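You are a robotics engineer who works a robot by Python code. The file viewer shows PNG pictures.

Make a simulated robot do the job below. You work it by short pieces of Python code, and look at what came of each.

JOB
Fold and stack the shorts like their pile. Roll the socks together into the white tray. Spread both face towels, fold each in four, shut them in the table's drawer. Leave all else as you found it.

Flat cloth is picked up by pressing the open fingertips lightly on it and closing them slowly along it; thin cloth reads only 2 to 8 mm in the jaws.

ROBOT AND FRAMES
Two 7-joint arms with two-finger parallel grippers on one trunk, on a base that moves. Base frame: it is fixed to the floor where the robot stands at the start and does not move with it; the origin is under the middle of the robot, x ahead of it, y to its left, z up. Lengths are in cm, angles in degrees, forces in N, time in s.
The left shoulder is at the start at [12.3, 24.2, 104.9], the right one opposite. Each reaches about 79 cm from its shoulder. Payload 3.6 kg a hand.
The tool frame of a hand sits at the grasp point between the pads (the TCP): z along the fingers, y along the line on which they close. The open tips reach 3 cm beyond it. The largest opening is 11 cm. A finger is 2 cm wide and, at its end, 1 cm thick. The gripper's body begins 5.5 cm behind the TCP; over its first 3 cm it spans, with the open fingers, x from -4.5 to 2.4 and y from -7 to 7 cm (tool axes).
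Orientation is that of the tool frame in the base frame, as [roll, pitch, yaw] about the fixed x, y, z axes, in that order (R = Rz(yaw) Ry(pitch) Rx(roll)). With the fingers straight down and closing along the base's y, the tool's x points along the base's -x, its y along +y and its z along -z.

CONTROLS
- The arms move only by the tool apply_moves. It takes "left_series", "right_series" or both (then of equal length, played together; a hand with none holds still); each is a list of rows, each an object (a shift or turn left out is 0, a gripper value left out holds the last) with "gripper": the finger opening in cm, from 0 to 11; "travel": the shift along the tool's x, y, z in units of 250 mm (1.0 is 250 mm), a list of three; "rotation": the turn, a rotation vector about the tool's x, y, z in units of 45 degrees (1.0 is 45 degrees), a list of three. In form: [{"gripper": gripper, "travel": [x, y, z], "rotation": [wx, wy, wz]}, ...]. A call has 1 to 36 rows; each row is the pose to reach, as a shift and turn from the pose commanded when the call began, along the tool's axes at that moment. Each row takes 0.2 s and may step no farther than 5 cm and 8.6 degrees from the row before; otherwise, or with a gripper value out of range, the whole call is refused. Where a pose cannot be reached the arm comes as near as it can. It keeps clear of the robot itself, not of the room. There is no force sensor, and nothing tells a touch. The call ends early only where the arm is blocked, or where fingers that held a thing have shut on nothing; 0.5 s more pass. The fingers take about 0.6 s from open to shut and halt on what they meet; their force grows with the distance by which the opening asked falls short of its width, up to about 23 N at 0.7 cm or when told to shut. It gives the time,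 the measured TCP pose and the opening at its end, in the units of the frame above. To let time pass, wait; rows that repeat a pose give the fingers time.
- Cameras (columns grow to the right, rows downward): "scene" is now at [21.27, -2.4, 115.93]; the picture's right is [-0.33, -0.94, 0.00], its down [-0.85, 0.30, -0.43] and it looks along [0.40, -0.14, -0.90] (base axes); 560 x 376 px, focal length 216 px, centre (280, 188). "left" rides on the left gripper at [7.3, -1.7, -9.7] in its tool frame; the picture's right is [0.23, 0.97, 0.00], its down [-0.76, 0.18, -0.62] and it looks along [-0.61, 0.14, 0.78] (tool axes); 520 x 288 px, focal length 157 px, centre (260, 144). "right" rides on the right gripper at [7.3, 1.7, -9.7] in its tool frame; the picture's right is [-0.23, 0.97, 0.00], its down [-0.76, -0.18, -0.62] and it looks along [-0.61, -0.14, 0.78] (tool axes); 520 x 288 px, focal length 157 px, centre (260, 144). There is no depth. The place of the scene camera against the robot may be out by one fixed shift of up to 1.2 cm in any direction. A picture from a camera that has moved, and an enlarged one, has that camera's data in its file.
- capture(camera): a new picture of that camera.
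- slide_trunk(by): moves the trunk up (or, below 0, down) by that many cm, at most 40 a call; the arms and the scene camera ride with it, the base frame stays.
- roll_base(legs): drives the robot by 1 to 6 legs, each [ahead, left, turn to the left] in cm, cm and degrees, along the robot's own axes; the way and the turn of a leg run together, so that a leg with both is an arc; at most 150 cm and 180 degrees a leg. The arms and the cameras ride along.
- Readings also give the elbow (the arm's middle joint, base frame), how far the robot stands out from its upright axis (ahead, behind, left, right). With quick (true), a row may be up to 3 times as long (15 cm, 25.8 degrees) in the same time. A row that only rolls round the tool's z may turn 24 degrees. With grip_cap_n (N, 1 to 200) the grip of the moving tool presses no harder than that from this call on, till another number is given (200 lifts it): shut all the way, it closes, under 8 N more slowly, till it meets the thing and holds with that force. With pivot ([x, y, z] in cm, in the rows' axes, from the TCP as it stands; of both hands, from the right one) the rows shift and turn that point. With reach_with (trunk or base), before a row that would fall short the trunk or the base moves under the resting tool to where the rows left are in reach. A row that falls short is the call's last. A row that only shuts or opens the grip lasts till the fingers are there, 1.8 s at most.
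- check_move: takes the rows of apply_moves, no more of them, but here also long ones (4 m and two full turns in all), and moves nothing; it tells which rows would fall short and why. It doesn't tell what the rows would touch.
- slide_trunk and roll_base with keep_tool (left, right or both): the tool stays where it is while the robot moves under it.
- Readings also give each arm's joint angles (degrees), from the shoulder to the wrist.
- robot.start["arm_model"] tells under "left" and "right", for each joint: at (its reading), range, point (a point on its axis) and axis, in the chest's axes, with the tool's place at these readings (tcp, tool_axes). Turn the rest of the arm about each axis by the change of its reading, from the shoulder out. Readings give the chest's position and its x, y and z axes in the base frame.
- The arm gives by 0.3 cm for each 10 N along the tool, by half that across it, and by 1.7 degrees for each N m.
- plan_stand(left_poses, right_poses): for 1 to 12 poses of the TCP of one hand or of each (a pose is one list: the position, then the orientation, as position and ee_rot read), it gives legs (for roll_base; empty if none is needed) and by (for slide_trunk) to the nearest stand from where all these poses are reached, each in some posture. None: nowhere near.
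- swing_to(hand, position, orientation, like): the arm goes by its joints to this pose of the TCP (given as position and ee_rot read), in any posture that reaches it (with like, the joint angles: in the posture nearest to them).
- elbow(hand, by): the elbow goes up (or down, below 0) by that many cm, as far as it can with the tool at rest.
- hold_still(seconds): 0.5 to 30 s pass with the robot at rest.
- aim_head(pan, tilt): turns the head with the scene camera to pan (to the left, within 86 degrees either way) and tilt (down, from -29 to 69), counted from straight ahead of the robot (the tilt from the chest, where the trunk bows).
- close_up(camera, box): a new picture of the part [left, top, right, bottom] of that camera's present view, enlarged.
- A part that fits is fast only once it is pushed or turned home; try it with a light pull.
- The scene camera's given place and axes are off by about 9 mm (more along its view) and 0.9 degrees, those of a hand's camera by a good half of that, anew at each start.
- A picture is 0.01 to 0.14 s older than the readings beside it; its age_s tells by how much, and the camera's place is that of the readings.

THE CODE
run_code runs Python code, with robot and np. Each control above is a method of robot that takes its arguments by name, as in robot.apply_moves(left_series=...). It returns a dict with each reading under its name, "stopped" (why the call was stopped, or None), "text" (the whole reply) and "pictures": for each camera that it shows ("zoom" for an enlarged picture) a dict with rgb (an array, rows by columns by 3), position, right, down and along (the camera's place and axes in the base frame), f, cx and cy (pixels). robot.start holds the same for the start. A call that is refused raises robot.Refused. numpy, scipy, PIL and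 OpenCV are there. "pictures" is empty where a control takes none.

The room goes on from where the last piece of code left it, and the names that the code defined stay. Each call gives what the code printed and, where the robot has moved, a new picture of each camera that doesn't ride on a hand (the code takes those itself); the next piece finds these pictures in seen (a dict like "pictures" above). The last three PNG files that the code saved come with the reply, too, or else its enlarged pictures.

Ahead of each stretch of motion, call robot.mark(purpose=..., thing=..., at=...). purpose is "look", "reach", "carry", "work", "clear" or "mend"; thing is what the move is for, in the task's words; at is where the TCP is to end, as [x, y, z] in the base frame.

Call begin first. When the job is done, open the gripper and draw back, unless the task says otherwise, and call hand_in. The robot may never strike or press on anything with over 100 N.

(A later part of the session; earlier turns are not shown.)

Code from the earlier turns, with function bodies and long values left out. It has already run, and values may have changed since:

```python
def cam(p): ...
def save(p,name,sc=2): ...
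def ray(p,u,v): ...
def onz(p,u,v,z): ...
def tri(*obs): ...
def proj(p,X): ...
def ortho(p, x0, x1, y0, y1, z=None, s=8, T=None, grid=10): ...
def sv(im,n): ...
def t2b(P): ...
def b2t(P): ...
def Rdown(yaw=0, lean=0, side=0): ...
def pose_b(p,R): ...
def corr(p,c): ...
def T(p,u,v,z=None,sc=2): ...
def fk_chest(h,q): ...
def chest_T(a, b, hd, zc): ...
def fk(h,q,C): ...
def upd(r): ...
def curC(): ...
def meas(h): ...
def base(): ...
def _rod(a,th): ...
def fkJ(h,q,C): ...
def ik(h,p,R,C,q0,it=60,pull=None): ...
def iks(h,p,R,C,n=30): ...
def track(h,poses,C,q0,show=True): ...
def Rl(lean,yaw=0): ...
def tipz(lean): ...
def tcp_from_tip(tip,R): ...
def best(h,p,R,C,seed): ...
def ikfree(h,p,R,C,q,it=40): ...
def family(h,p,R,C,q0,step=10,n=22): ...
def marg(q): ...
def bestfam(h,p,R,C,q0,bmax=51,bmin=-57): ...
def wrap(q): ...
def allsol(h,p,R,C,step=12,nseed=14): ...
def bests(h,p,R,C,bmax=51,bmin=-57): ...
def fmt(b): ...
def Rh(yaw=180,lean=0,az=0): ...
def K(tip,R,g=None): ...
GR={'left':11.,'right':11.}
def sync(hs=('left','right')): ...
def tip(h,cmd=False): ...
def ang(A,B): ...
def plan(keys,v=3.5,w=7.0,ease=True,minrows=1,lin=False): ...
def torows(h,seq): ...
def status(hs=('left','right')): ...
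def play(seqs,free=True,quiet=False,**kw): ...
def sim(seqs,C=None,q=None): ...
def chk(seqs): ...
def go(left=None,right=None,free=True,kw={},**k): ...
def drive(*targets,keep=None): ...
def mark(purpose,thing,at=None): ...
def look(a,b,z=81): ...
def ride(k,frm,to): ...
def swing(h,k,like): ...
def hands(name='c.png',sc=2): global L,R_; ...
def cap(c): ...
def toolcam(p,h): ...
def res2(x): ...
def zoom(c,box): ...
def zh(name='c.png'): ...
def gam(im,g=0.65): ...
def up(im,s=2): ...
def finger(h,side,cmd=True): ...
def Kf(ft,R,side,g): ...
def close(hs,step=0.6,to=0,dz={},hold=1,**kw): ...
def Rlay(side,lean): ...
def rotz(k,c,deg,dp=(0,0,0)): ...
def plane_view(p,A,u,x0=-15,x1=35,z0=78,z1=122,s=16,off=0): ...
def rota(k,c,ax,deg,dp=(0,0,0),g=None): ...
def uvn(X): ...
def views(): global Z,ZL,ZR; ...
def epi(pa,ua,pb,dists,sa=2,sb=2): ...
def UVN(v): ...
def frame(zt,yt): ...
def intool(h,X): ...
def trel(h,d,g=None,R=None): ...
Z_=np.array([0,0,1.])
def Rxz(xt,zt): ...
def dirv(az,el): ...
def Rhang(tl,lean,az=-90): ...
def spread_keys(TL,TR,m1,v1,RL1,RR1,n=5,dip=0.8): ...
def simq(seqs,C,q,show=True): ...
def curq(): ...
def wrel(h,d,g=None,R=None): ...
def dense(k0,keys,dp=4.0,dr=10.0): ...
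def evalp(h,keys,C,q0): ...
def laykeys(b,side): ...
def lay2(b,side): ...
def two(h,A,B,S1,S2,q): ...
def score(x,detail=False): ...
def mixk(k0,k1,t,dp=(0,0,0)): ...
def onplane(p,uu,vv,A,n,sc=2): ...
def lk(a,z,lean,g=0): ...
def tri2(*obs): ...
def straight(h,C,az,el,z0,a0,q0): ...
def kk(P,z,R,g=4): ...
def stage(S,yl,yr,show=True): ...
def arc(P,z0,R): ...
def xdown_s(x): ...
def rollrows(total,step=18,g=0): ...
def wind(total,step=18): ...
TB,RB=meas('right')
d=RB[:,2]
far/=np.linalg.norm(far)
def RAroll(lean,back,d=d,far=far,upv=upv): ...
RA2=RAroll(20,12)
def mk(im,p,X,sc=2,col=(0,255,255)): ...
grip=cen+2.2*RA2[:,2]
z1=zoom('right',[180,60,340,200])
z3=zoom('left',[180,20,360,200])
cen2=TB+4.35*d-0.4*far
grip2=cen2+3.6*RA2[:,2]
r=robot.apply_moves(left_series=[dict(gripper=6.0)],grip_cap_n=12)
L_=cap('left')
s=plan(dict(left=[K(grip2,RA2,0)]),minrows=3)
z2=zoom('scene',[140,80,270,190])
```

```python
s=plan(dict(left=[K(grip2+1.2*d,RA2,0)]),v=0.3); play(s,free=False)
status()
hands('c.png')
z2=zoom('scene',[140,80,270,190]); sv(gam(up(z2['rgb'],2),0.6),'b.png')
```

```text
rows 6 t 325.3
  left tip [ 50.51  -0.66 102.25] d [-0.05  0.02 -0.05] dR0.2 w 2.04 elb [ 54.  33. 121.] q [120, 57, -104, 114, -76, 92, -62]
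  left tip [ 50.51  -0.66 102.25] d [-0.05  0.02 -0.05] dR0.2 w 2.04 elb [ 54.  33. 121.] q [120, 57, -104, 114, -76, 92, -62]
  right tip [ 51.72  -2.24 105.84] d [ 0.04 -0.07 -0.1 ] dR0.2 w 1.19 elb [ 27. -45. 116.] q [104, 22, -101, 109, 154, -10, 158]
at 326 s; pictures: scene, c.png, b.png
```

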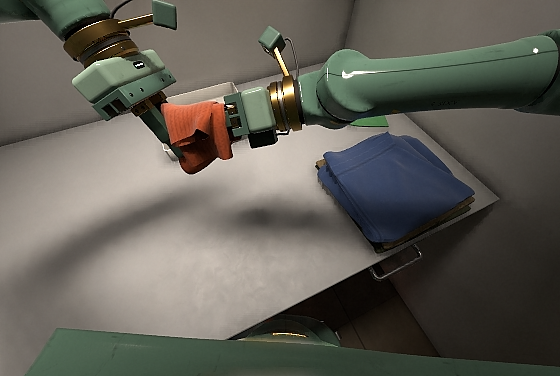

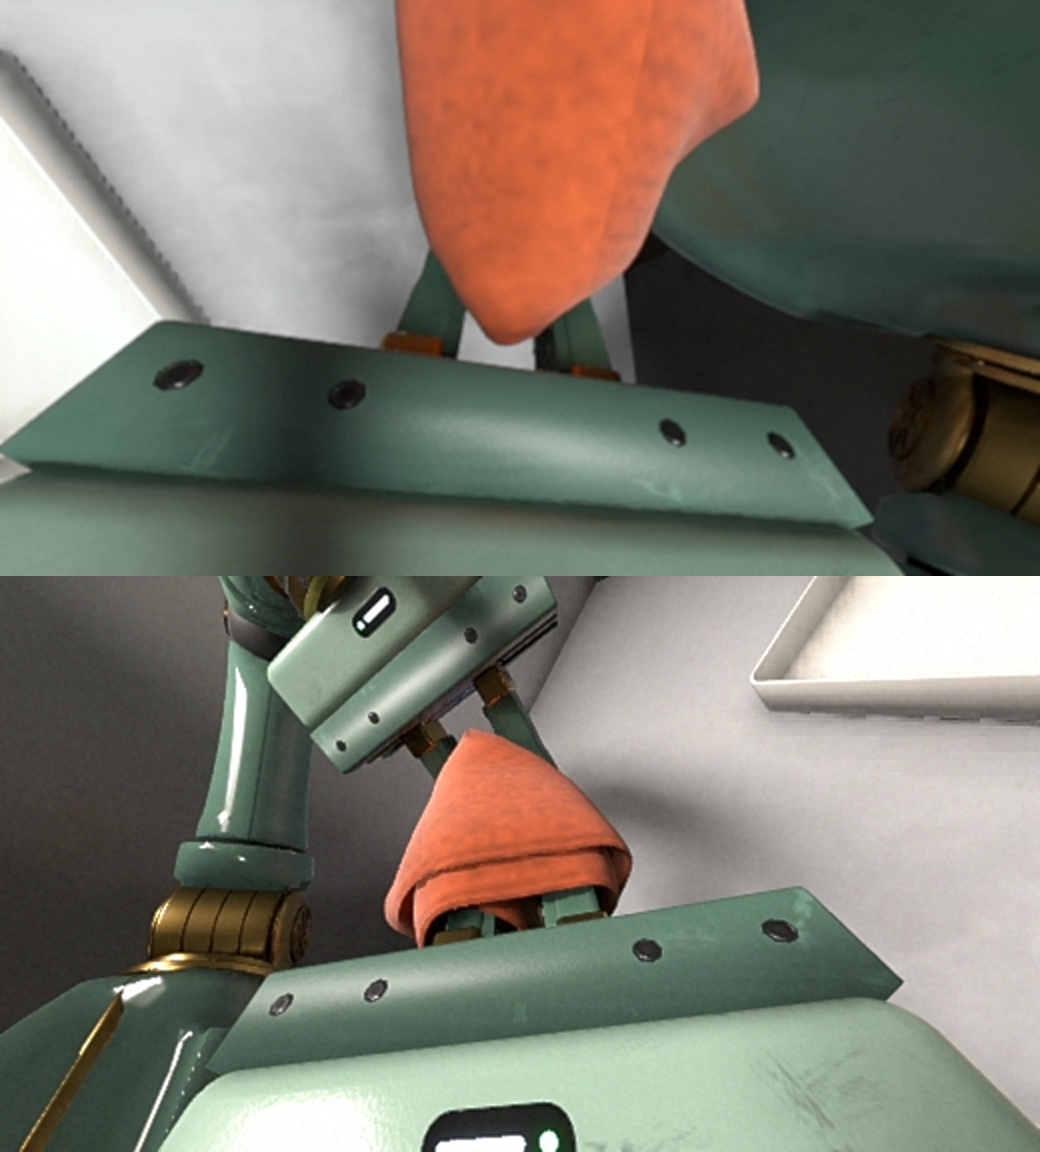

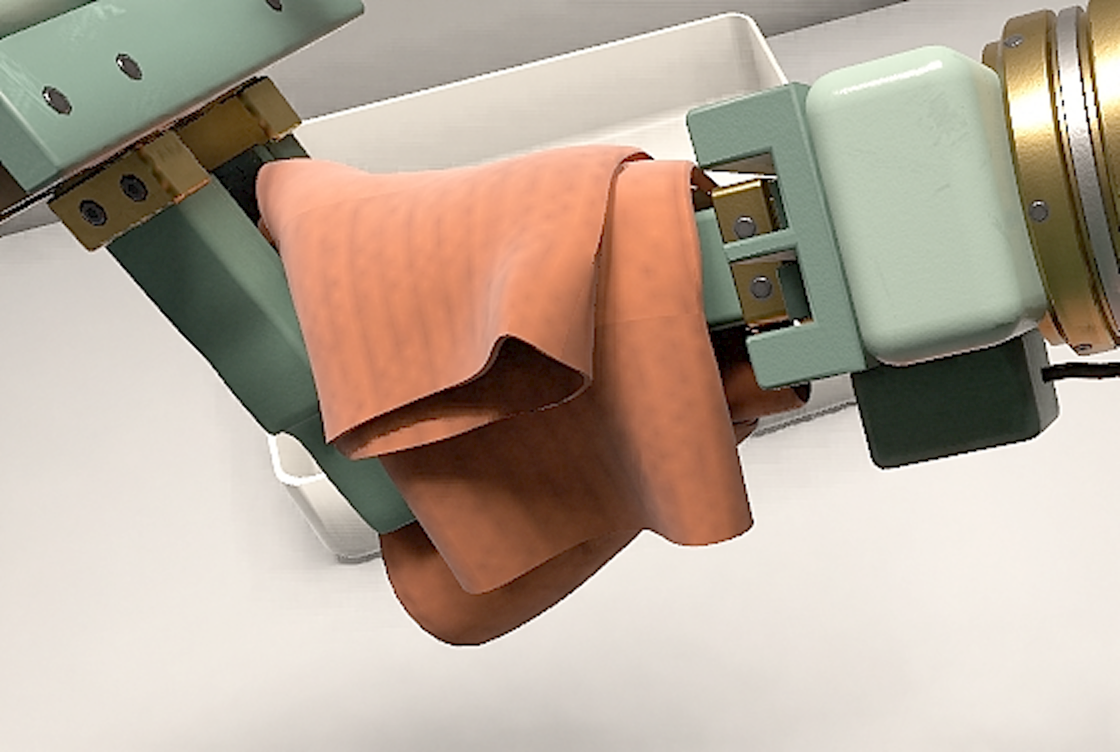

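```python
r=robot.apply_moves(right_series=[dict(gripper=2.1)]); upd(r); GR['right']=2.1; status()
s=plan(dict(left=[K(grip2+2.8*d,RA2,0)]),v=0.4); play(s,free=False)
status(['right'])
hands('c.png')
z2=zoom('scene',[140,80,270,190]); sv(gam(up(z2['rgb'],2),0.6),'b.png')
```

```text
left tip [ 50.5   -0.62 102.36] d [-0.06  0.07  0.06] dR0.2 w 1.19 elb [ 54.  33. 121.] q [121, 57, -105, 114, -75, 92, -62]
  right tip [ 51.78  -2.25 105.86] d [ 0.09 -0.07 -0.08] dR0.2 w 1.97 elb [ 27. -45. 117.] q [104, 22, -101, 109, 154, -10, 158]
rows 6 t 329.2
  left tip [ 51.14   0.76 101.92] d [-0.02  0.03  0.01] dR0.3 w 1.12 elb [ 53.  34. 121.] q [121, 60, -106, 114, -76, 93, -65]
  right tip [ 51.73  -2.13 105.87] d [ 0.04  0.05 -0.07] dR0.2 w 2.01 elb [ 27. -45. 116.] q [104, 22, -101, 109, 154, -10, 158]
at 330 s; pictures: scene, c.png, b.png
```

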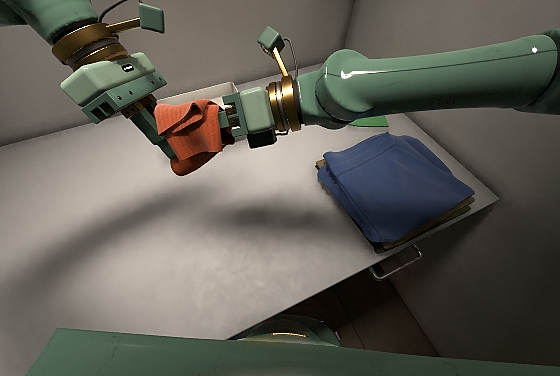

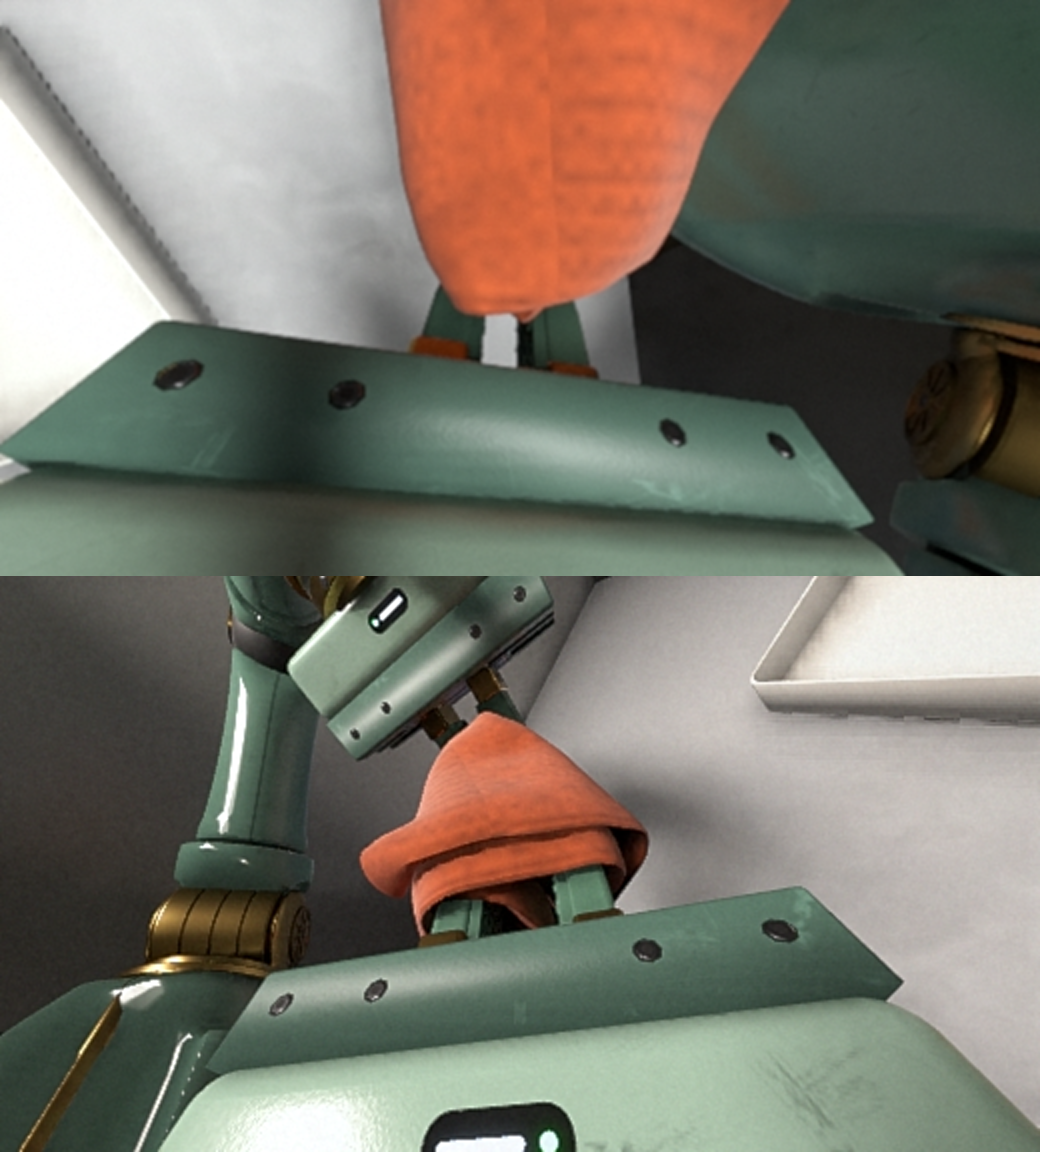

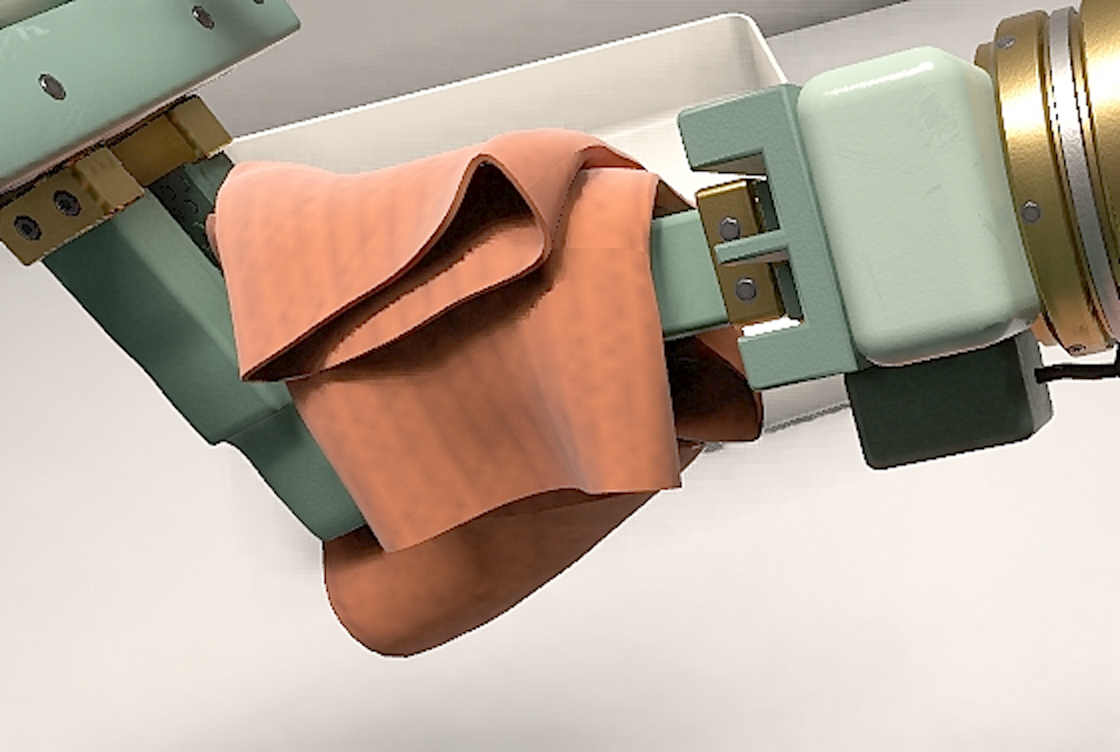

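```python
mark('work','socks',grip2+11*d)
s=plan(dict(left=[K(grip2+6.3*d,RA2,0)]),v=0.7); play(s,free=False,grip_cap_n=200)
status(['right'])
hands('c.png')
z2=zoom('scene',[120,80,250,190]); sv(gam(up(z2['rgb'],2),0.6),'b.png')
```

```text
rows 7 t 331.5
  left tip [ 52.41   3.95 101.07] d [-0.04  0.07  0.  ] dR0.3 w 0.99 elb [ 52.  37. 120.] q [121, 65, -107, 113, -79, 97, -71]
  right tip [ 51.71  -2.16 105.9 ] d [ 0.03  0.01 -0.04] dR0.2 w 2.07 elb [ 27. -45. 116.] q [104, 22, -101, 109, 154, -10, 158]
at 332 s; pictures: scene, c.png, b.png
```

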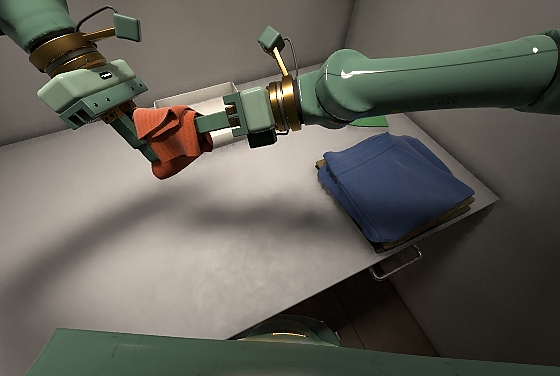

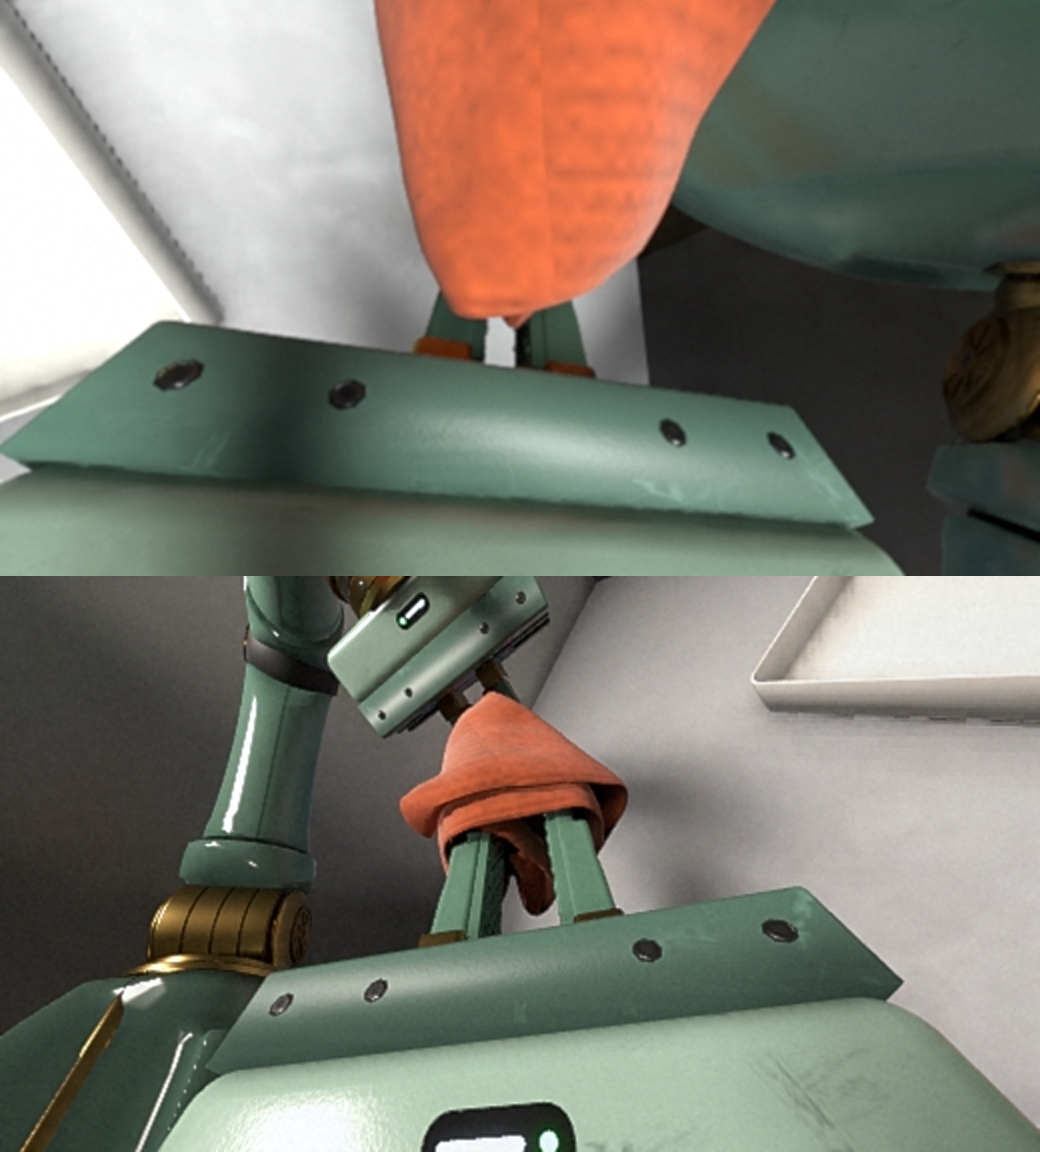

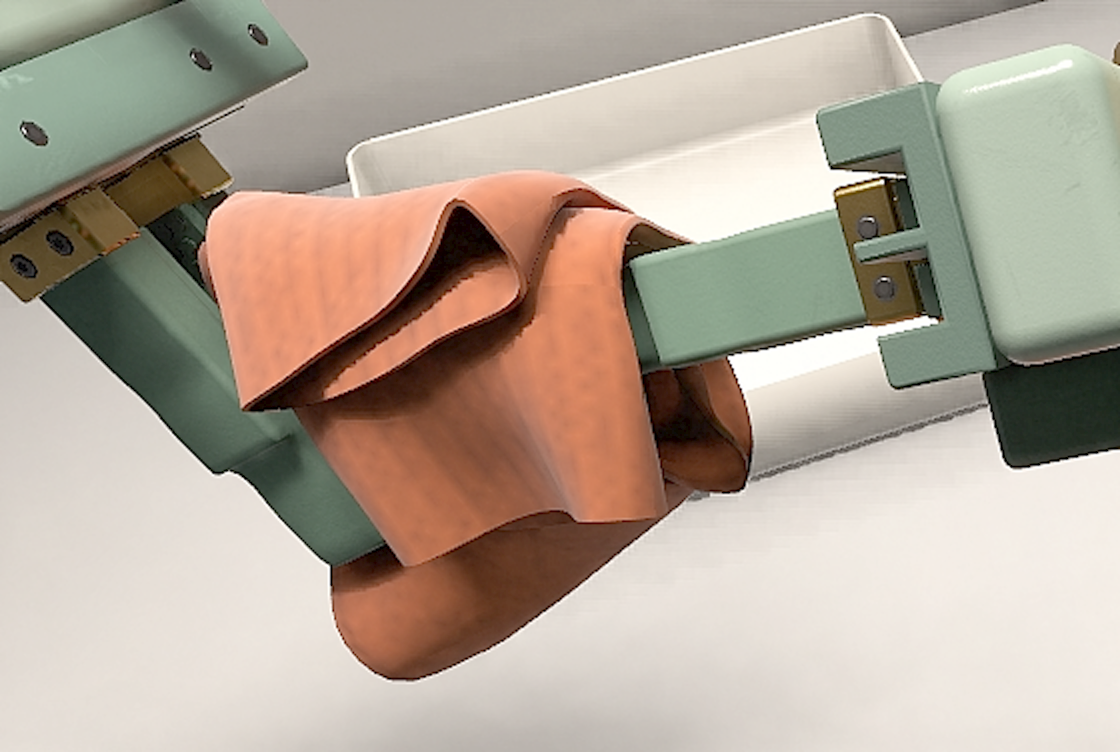

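```python
s=plan(dict(left=[K(grip2+11.3*d,RA2,0)]),v=1.0); play(s,free=True)
hands('c.png')
z2=zoom('scene',[90,80,230,200]); sv(gam(up(z2['rgb'],2),0.6),'b.png')
z1=zoom('right',[180,20,340,160]); sv(gam(up(z1['rgb'],2),0.7),'a.png')
```

```text
rows 7 t 333.2
  left tip [54.26  8.35 99.82] d [-0.03 -0.02 -0.04] dR0.2 w 0.99 elb [ 50.  39. 119.] q [121, 71, -109, 112, -83, 103, -80]
at 334 s; pictures: scene, c.png, b.png, a.png
```

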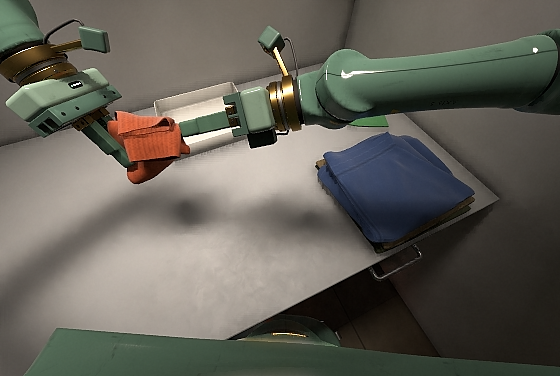

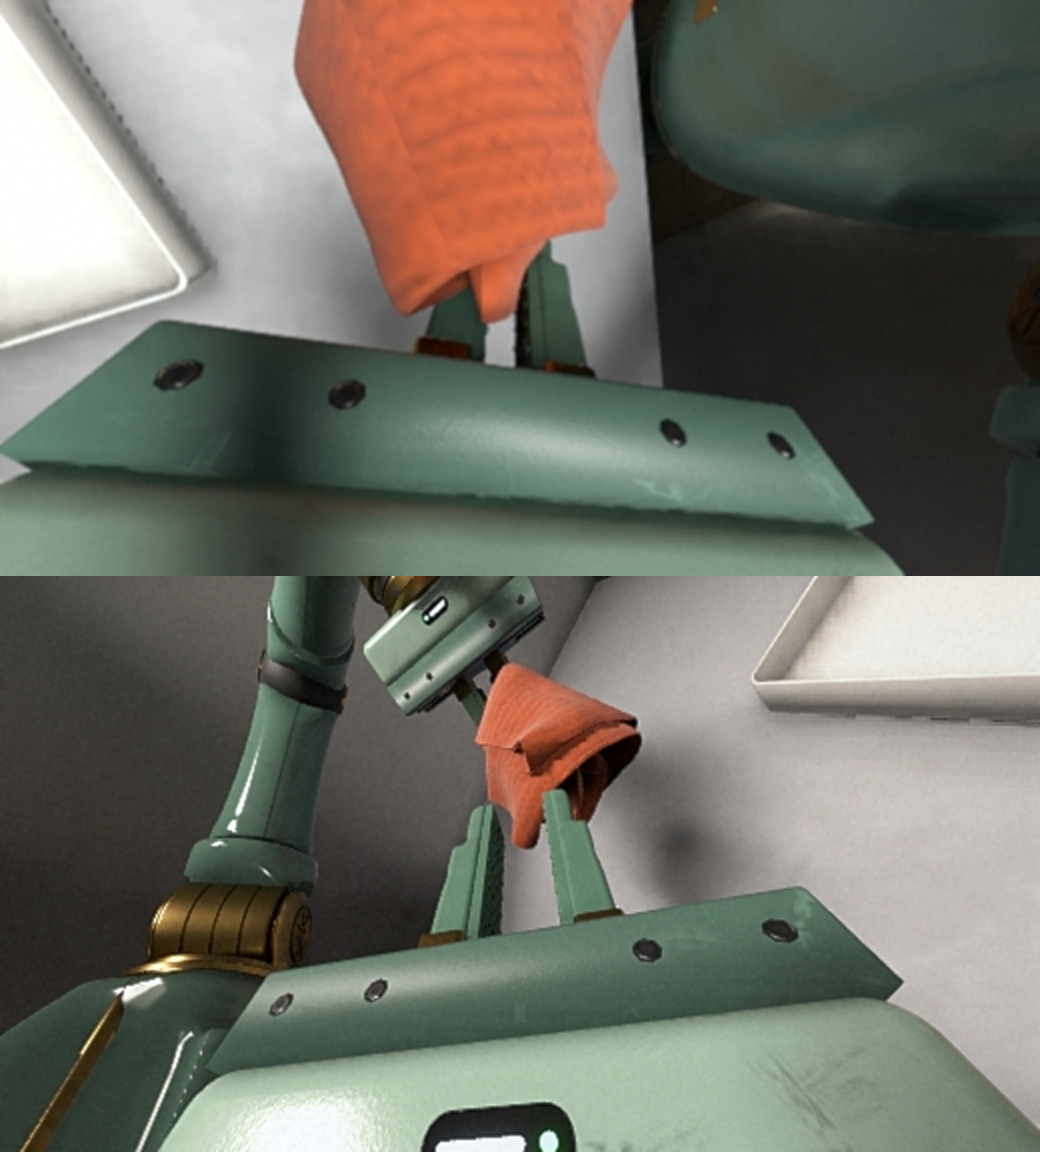

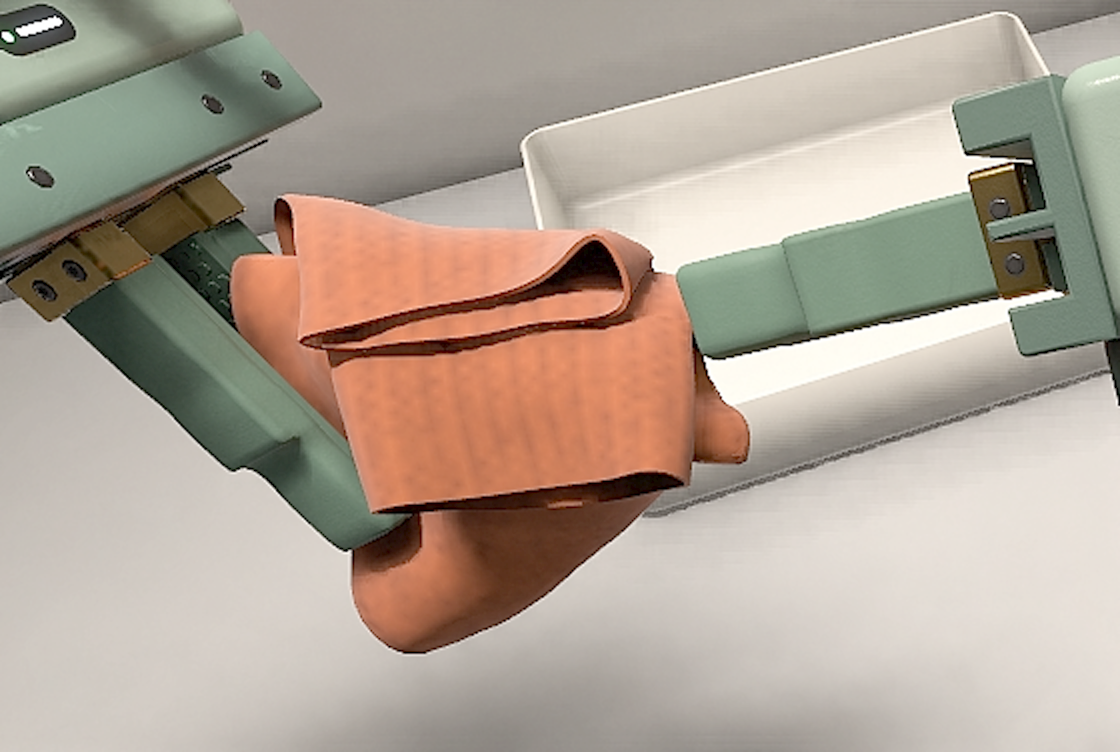

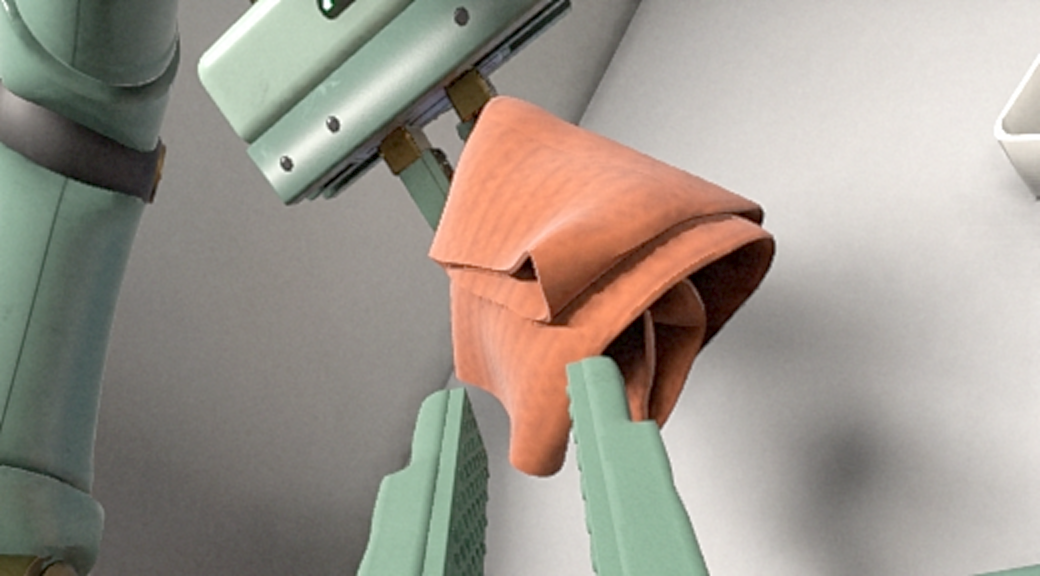

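```python
dT,fT=np.array([0,1.,0]),np.array([1.,0,0])
RT1=RAroll(-15,10,dirv(78,-6),np.cross(dirv(78,0),Z_),np.cross(np.cross(dirv(78,0),Z_),dirv(78,-6)))
RT2=RAroll(-48,8,dT,fT,Z_)
s=plan(dict(left=[K((68,8,98),RT1,0),K((83,2,93),RT2,0),K((88,0.5,87.5),RT2,0)]),v=2.0,w=5)
sim(s); chk(s)
```

```text
left 0 [ 56.   9. 102.] [ 121.   71. -109.  111.  -84.  102.  -80.] err0.0 elb [ 50.  40. 119.]
   left 3 [ 60.   9. 102.] [ 123.   72. -108.  112.  -92.   95.  -73.] err0.0 elb [ 50.  40. 119.]
   left 7 [ 66.   9. 101.] [ 122.   73. -109.  113. -105.   83.  -62.] err0.0 elb [ 50.  40. 119.]
   left 10 [ 71.   8. 100.] [ 120.   70. -110.  112. -119.   74.  -50.] err0.0 elb [ 51.  39. 119.]
   left 14 [77.  4. 97.] [ 113.   59. -112.  105. -143.   67.  -27.] err0.0 elb [ 54.  34. 118.]
   left 17 [82.  2. 94.] [ 106.   51. -113.   95. -158.   65.  -15.] err0.0 elb [ 56.  29. 116.]
   left 21 [86.  1. 89.] [  98.   44. -112.   79. -156.   55.  -14.] err0.0 elb [ 57.  26. 113.]
   left max elbow b 40 min 26, minz 113 maxerr 0.0 minmarg 6
every row is in reach
at 335 s; pictures: scene
```

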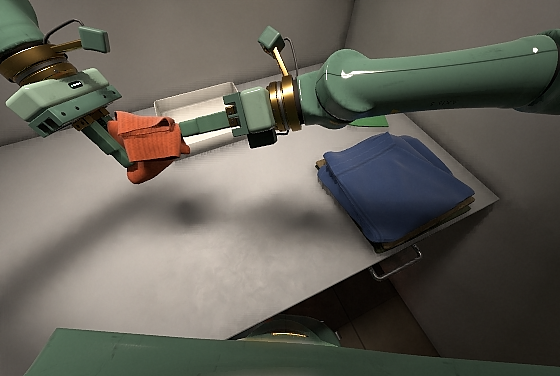

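```python
mark('carry','socks',(84.5,0.5,85.5))
play(s)
hands('c.png')
z2=zoom('scene',[130,50,290,180]); sv(gam(up(z2['rgb'],2),0.7),'b.png')
```

```text
rows 22 t 339.9
  left tip [88.09  0.53 87.51] d [0.09 0.03 0.  ] dR0.3 w 0.88 elb [ 57.  26. 114.] q [99, 44, -113, 80, -155, 54, -13]
at 341 s; pictures: scene, c.png, b.png
```

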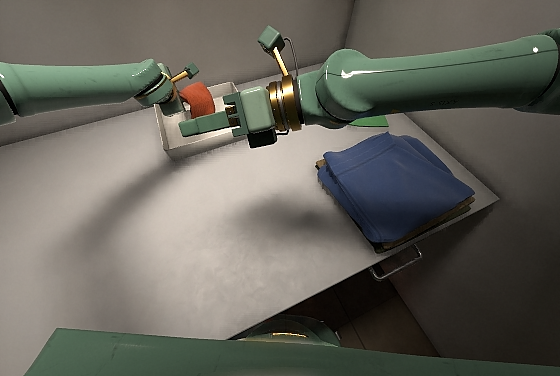

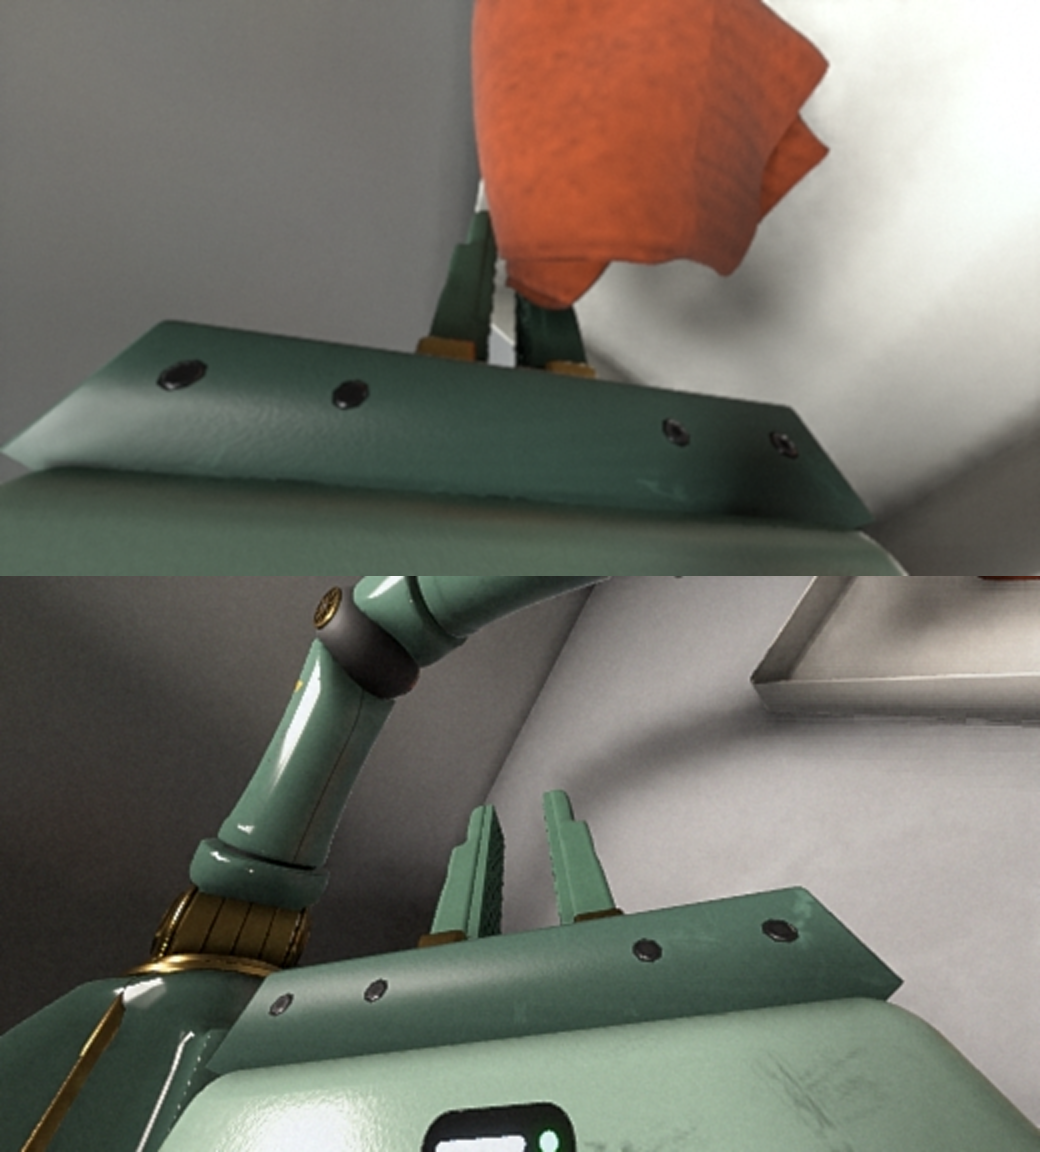

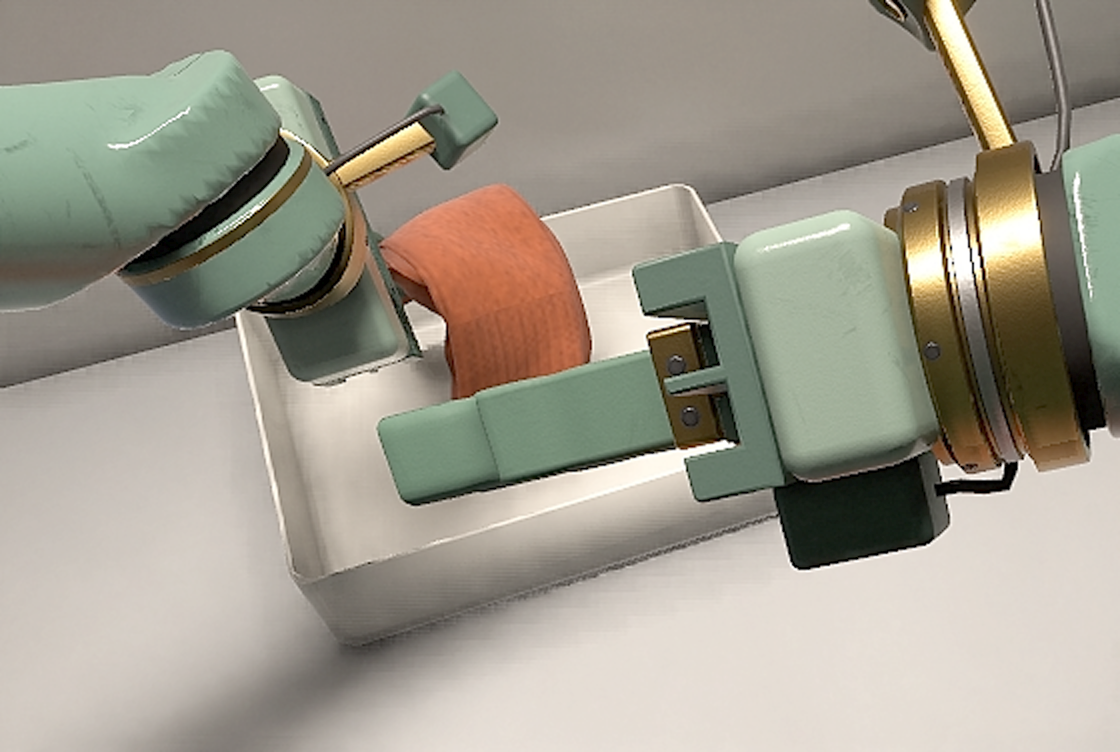

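```python
L_=cap('left'); z2=zoom('scene',[130,50,290,180])
nb=np.array([0,1.,0])
for nm,(uu,vv),bs in [('outer left',(727,274),(-0.5,-1.5,-2.5)),('outer right',(828,65),(-7,-8,-9)),('inner right',(828,150),(-7,-9)),('inner left',(765,215),(-3,-4))]:
    print(nm,[np.round(onplane(L_,uu,vv,np.array([0,b_,0.]),nb),1) for b_ in bs])
print('top of roll',[np.round(onplane(z2,505,187,np.array([0,b_,0.]),nb),1) for b_ in (-4,-6,-8)])
print('edge',tri2((L_,510,255),(z2,385,243)))
print('tray', T(z2,345,643,80.2), T(z2,300,580,85.3),T(z2,683,187,85.3))
p=cap('scene'); sv(ortho(p,65,100,-25,15,z=85.3,s=18,T=t2b,grid=5),'a.png')
```

```text
outer left [array([80.7, -0.5, 83.1]), array([80.3, -1.5, 86.7]), array([80. , -2.5, 90.3])]
outer right [array([81.3, -7. , 83.1]), array([82.1, -8. , 78.1]), array([82.8, -9. , 73.2])]
inner right [array([82.5, -7. , 47. ]), array([84.8, -9. , 10.6])]
inner left [array([80.5, -3. , 84.8]), array([79.6, -4. , 94.1])]
top of roll [array([-13.3,  -4. , 149.5]), array([ 43.9,  -6. , 116.4]), array([101.1,  -8. ,  83.4])]
edge (array([83.42, -1.43, 92.24]), array([0.13, 0.13]))
tray [72.04  7.37 80.2 ] [71.48  7.3  85.3 ] [ 93.45 -17.33  85.3 ]
at 343 s; pictures: a.png
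```

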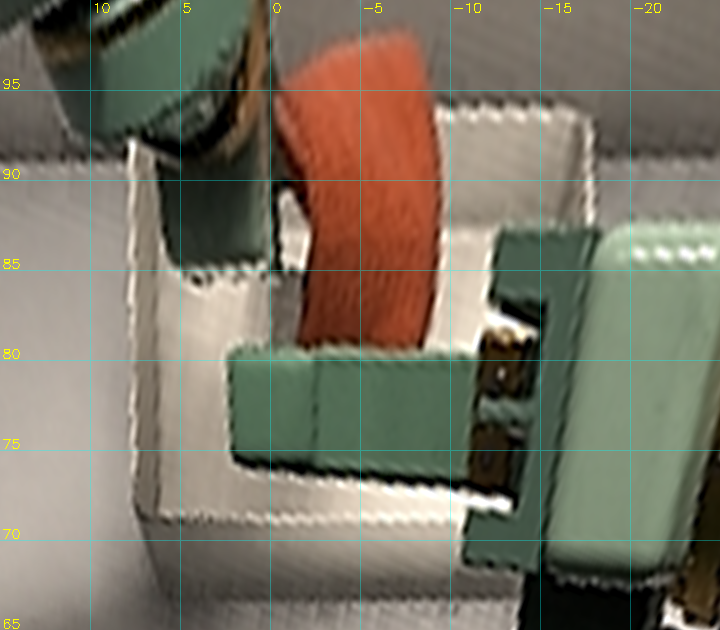

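```python
s=plan(dict(left=[K((89.6,-1.5,84.8),RT2,0),K((86.2,-2.0,82.9),RT2,0)]),v=1.0)
sim(s)
play(s,free=False)
hands('c.png')
z2=zoom('scene',[130,50,290,180]); sv(gam(up(z2['rgb'],2),0.7),'b.png')
```

```text
left 0 [86.  1. 89.] [  98.   42. -113.   78. -155.   53.  -13.] err0.0 elb [ 57.  25. 113.]
   left 1 [87.  0. 89.] [  97.   41. -113.   75. -154.   52.  -13.] err0.0 elb [ 57.  24. 113.]
   left 3 [87. -1. 87.] [  95.   38. -112.   70. -153.   50.  -13.] err0.0 elb [ 57.  23. 112.]
   left 4 [87. -1. 87.] [  95.   37. -112.   69. -153.   50.  -12.] err0.0 elb [ 57.  22. 111.]
   left 6 [86. -1. 86.] [  94.   37. -112.   71. -156.   51.  -10.] err0.0 elb [ 57.  22. 111.]
   left 7 [85. -2. 85.] [  93.   38. -113.   73. -158.   52.   -8.] err0.0 elb [ 57.  23. 111.]
   left 9 [84. -2. 85.] [  93.   39. -113.   77. -162.   55.   -6.] err0.0 elb [ 57.  23. 111.]
   left max elbow b 25 min 22, minz 111 maxerr 0.0 minmarg 2
rows 10 t 345.1
  left tip [86.15 -2.04 82.93] d [-0.05 -0.06  0.03] dR0.2 w 0.88 elb [ 57.  23. 111.] q [93, 39, -113, 78, -162, 56, -6]
at 345 s; pictures: scene, c.png, b.png
```

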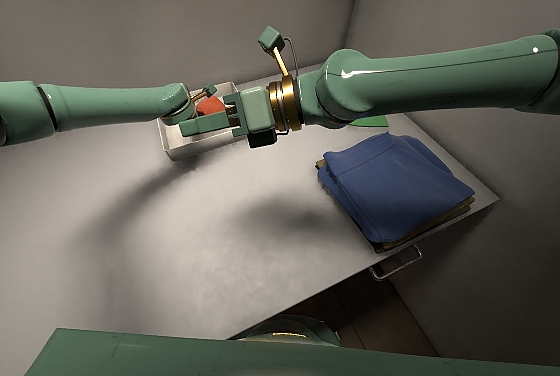

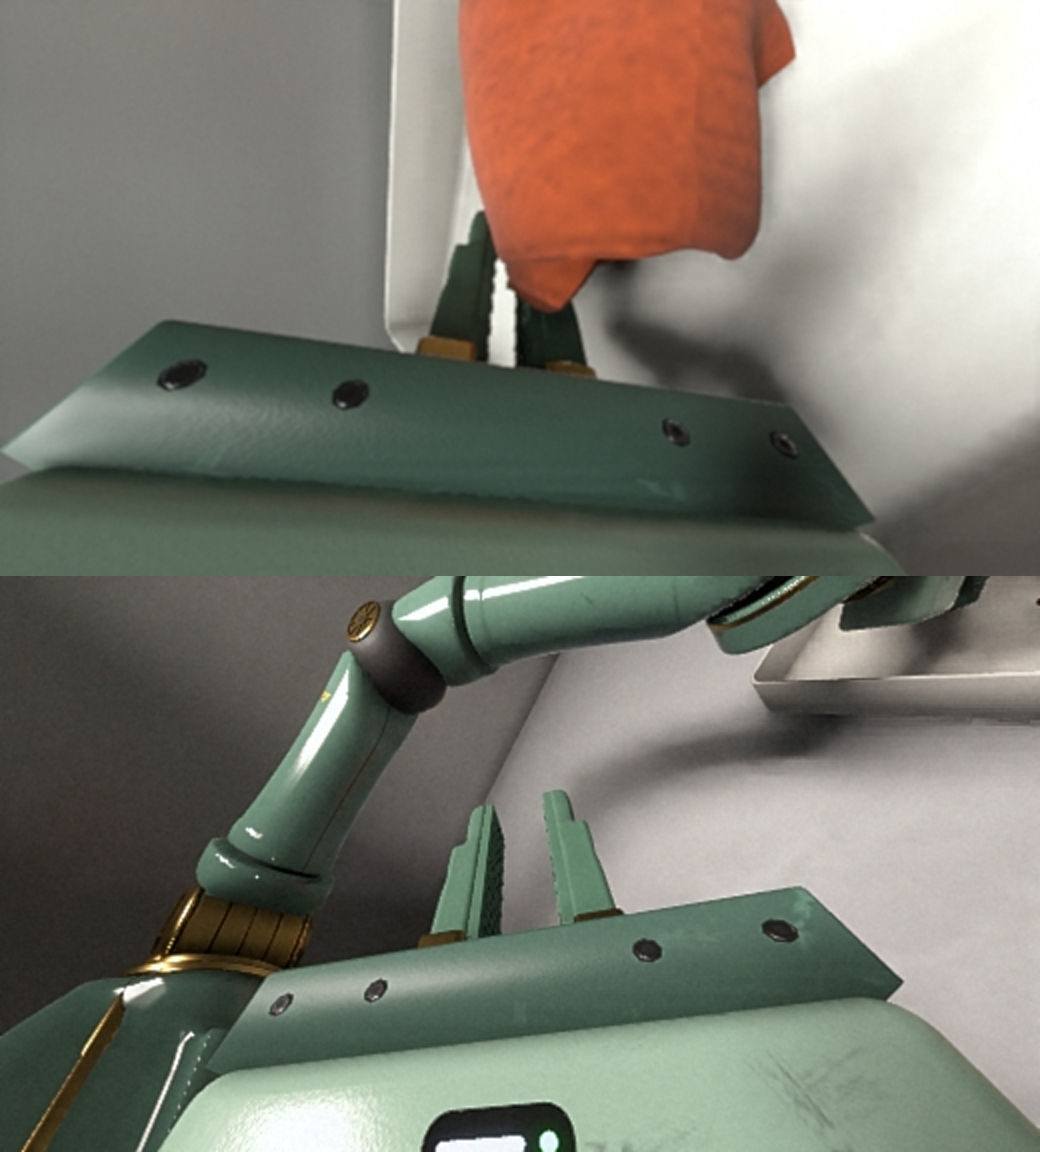

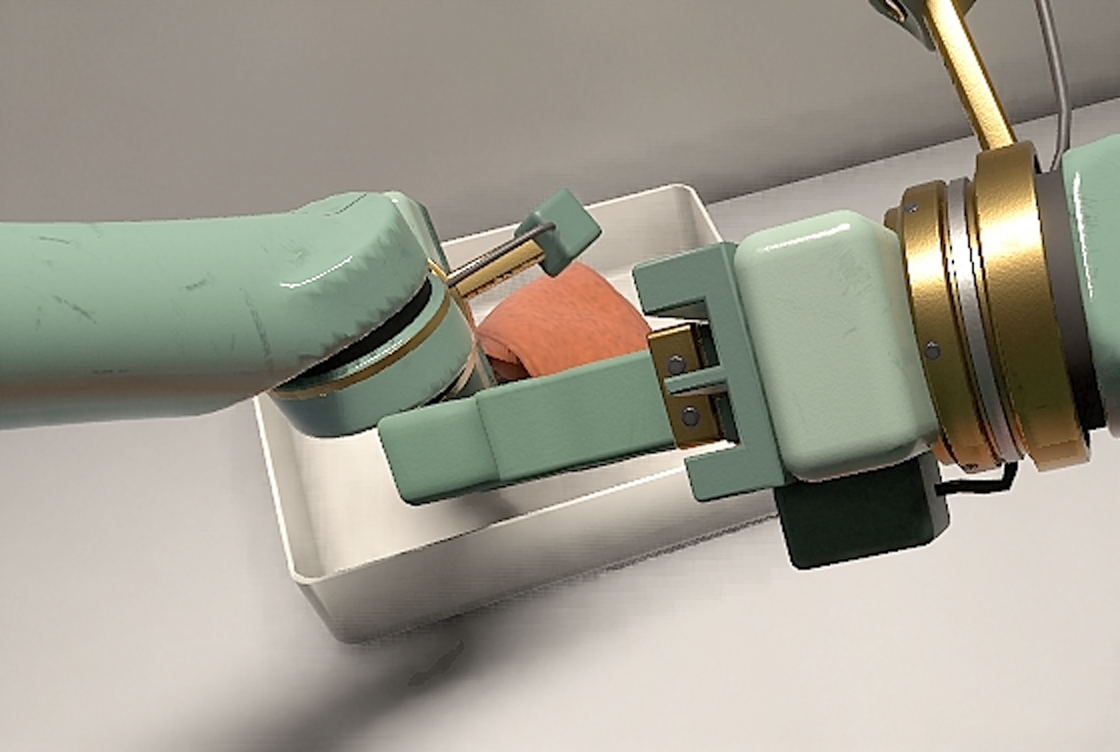

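```python
mark('clear','socks',(80,2,97))
s=plan(dict(left=[K((86.2,-2.0,82.9),RT2,2.8)]),minrows=2); play(s,free=False)
RT3=RAroll(-25,8,dT,fT,Z_)
s=plan(dict(left=[K((86.2,1.0,83.3),RT2,2.8),K((85.5,2.2,88),RAroll(-42,8,dT,fT,Z_),2.8),K((83,1.5,94),RT3,2.8)]),v=1.5); sim(s)
play(s,free=True)
hands('c.png')
z2=zoom('scene',[130,50,290,180]); sv(gam(up(z2['rgb'],2),0.7),'b.png')
z1=zoom('left',[140,0,400,170]); sv(up(z1['rgb'],2),'a.png')
```

```text
rows 3 t 346.4
  left tip [86.19 -2.01 82.98] d [-0.01 -0.02  0.07] dR0.2 w 2.75 elb [ 57.  23. 111.] q [93, 39, -112, 78, -162, 56, -6]
   left 0 [84. -1. 85.] [  93.   40. -113.   78. -162.   55.   -6.] err0.0 elb [ 57.  24. 111.]
   left 1 [84.  0. 85.] [  93.   42. -113.   80. -163.   54.   -6.] err0.0 elb [ 57.  25. 111.]
   left 3 [84.  2. 86.] [  96.   45. -113.   82. -158.   54.  -10.] err0.0 elb [ 57.  27. 112.]
   left 5 [84.  3. 89.] [ 101.   48. -114.   85. -149.   56.  -17.] err0.0 elb [ 57.  28. 114.]
   left 7 [83.  3. 92.] [ 106.   48. -113.   85. -136.   59.  -28.] err0.0 elb [ 57.  28. 116.]
   left 9 [82.  2. 95.] [ 110.   47. -113.   82. -124.   65.  -39.] err0.0 elb [ 57.  28. 118.]
   left 11 [82.  2. 97.] [ 112.   46. -112.   80. -118.   70.  -45.] err0.0 elb [ 57.  27. 119.]
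   left max elbow b 28 min 24, minz 111 maxerr 0.0 minmarg 1
rows 12 t 349.2
  left tip [82.91  1.5  94.07] d [-0.09 -0.    0.08] dR0.1 w 2.75 elb [ 57.  27. 119.] q [112, 46, -112, 80, -118, 70, -45]
at 349 s; pictures: scene, c.png, b.png, a.png
```

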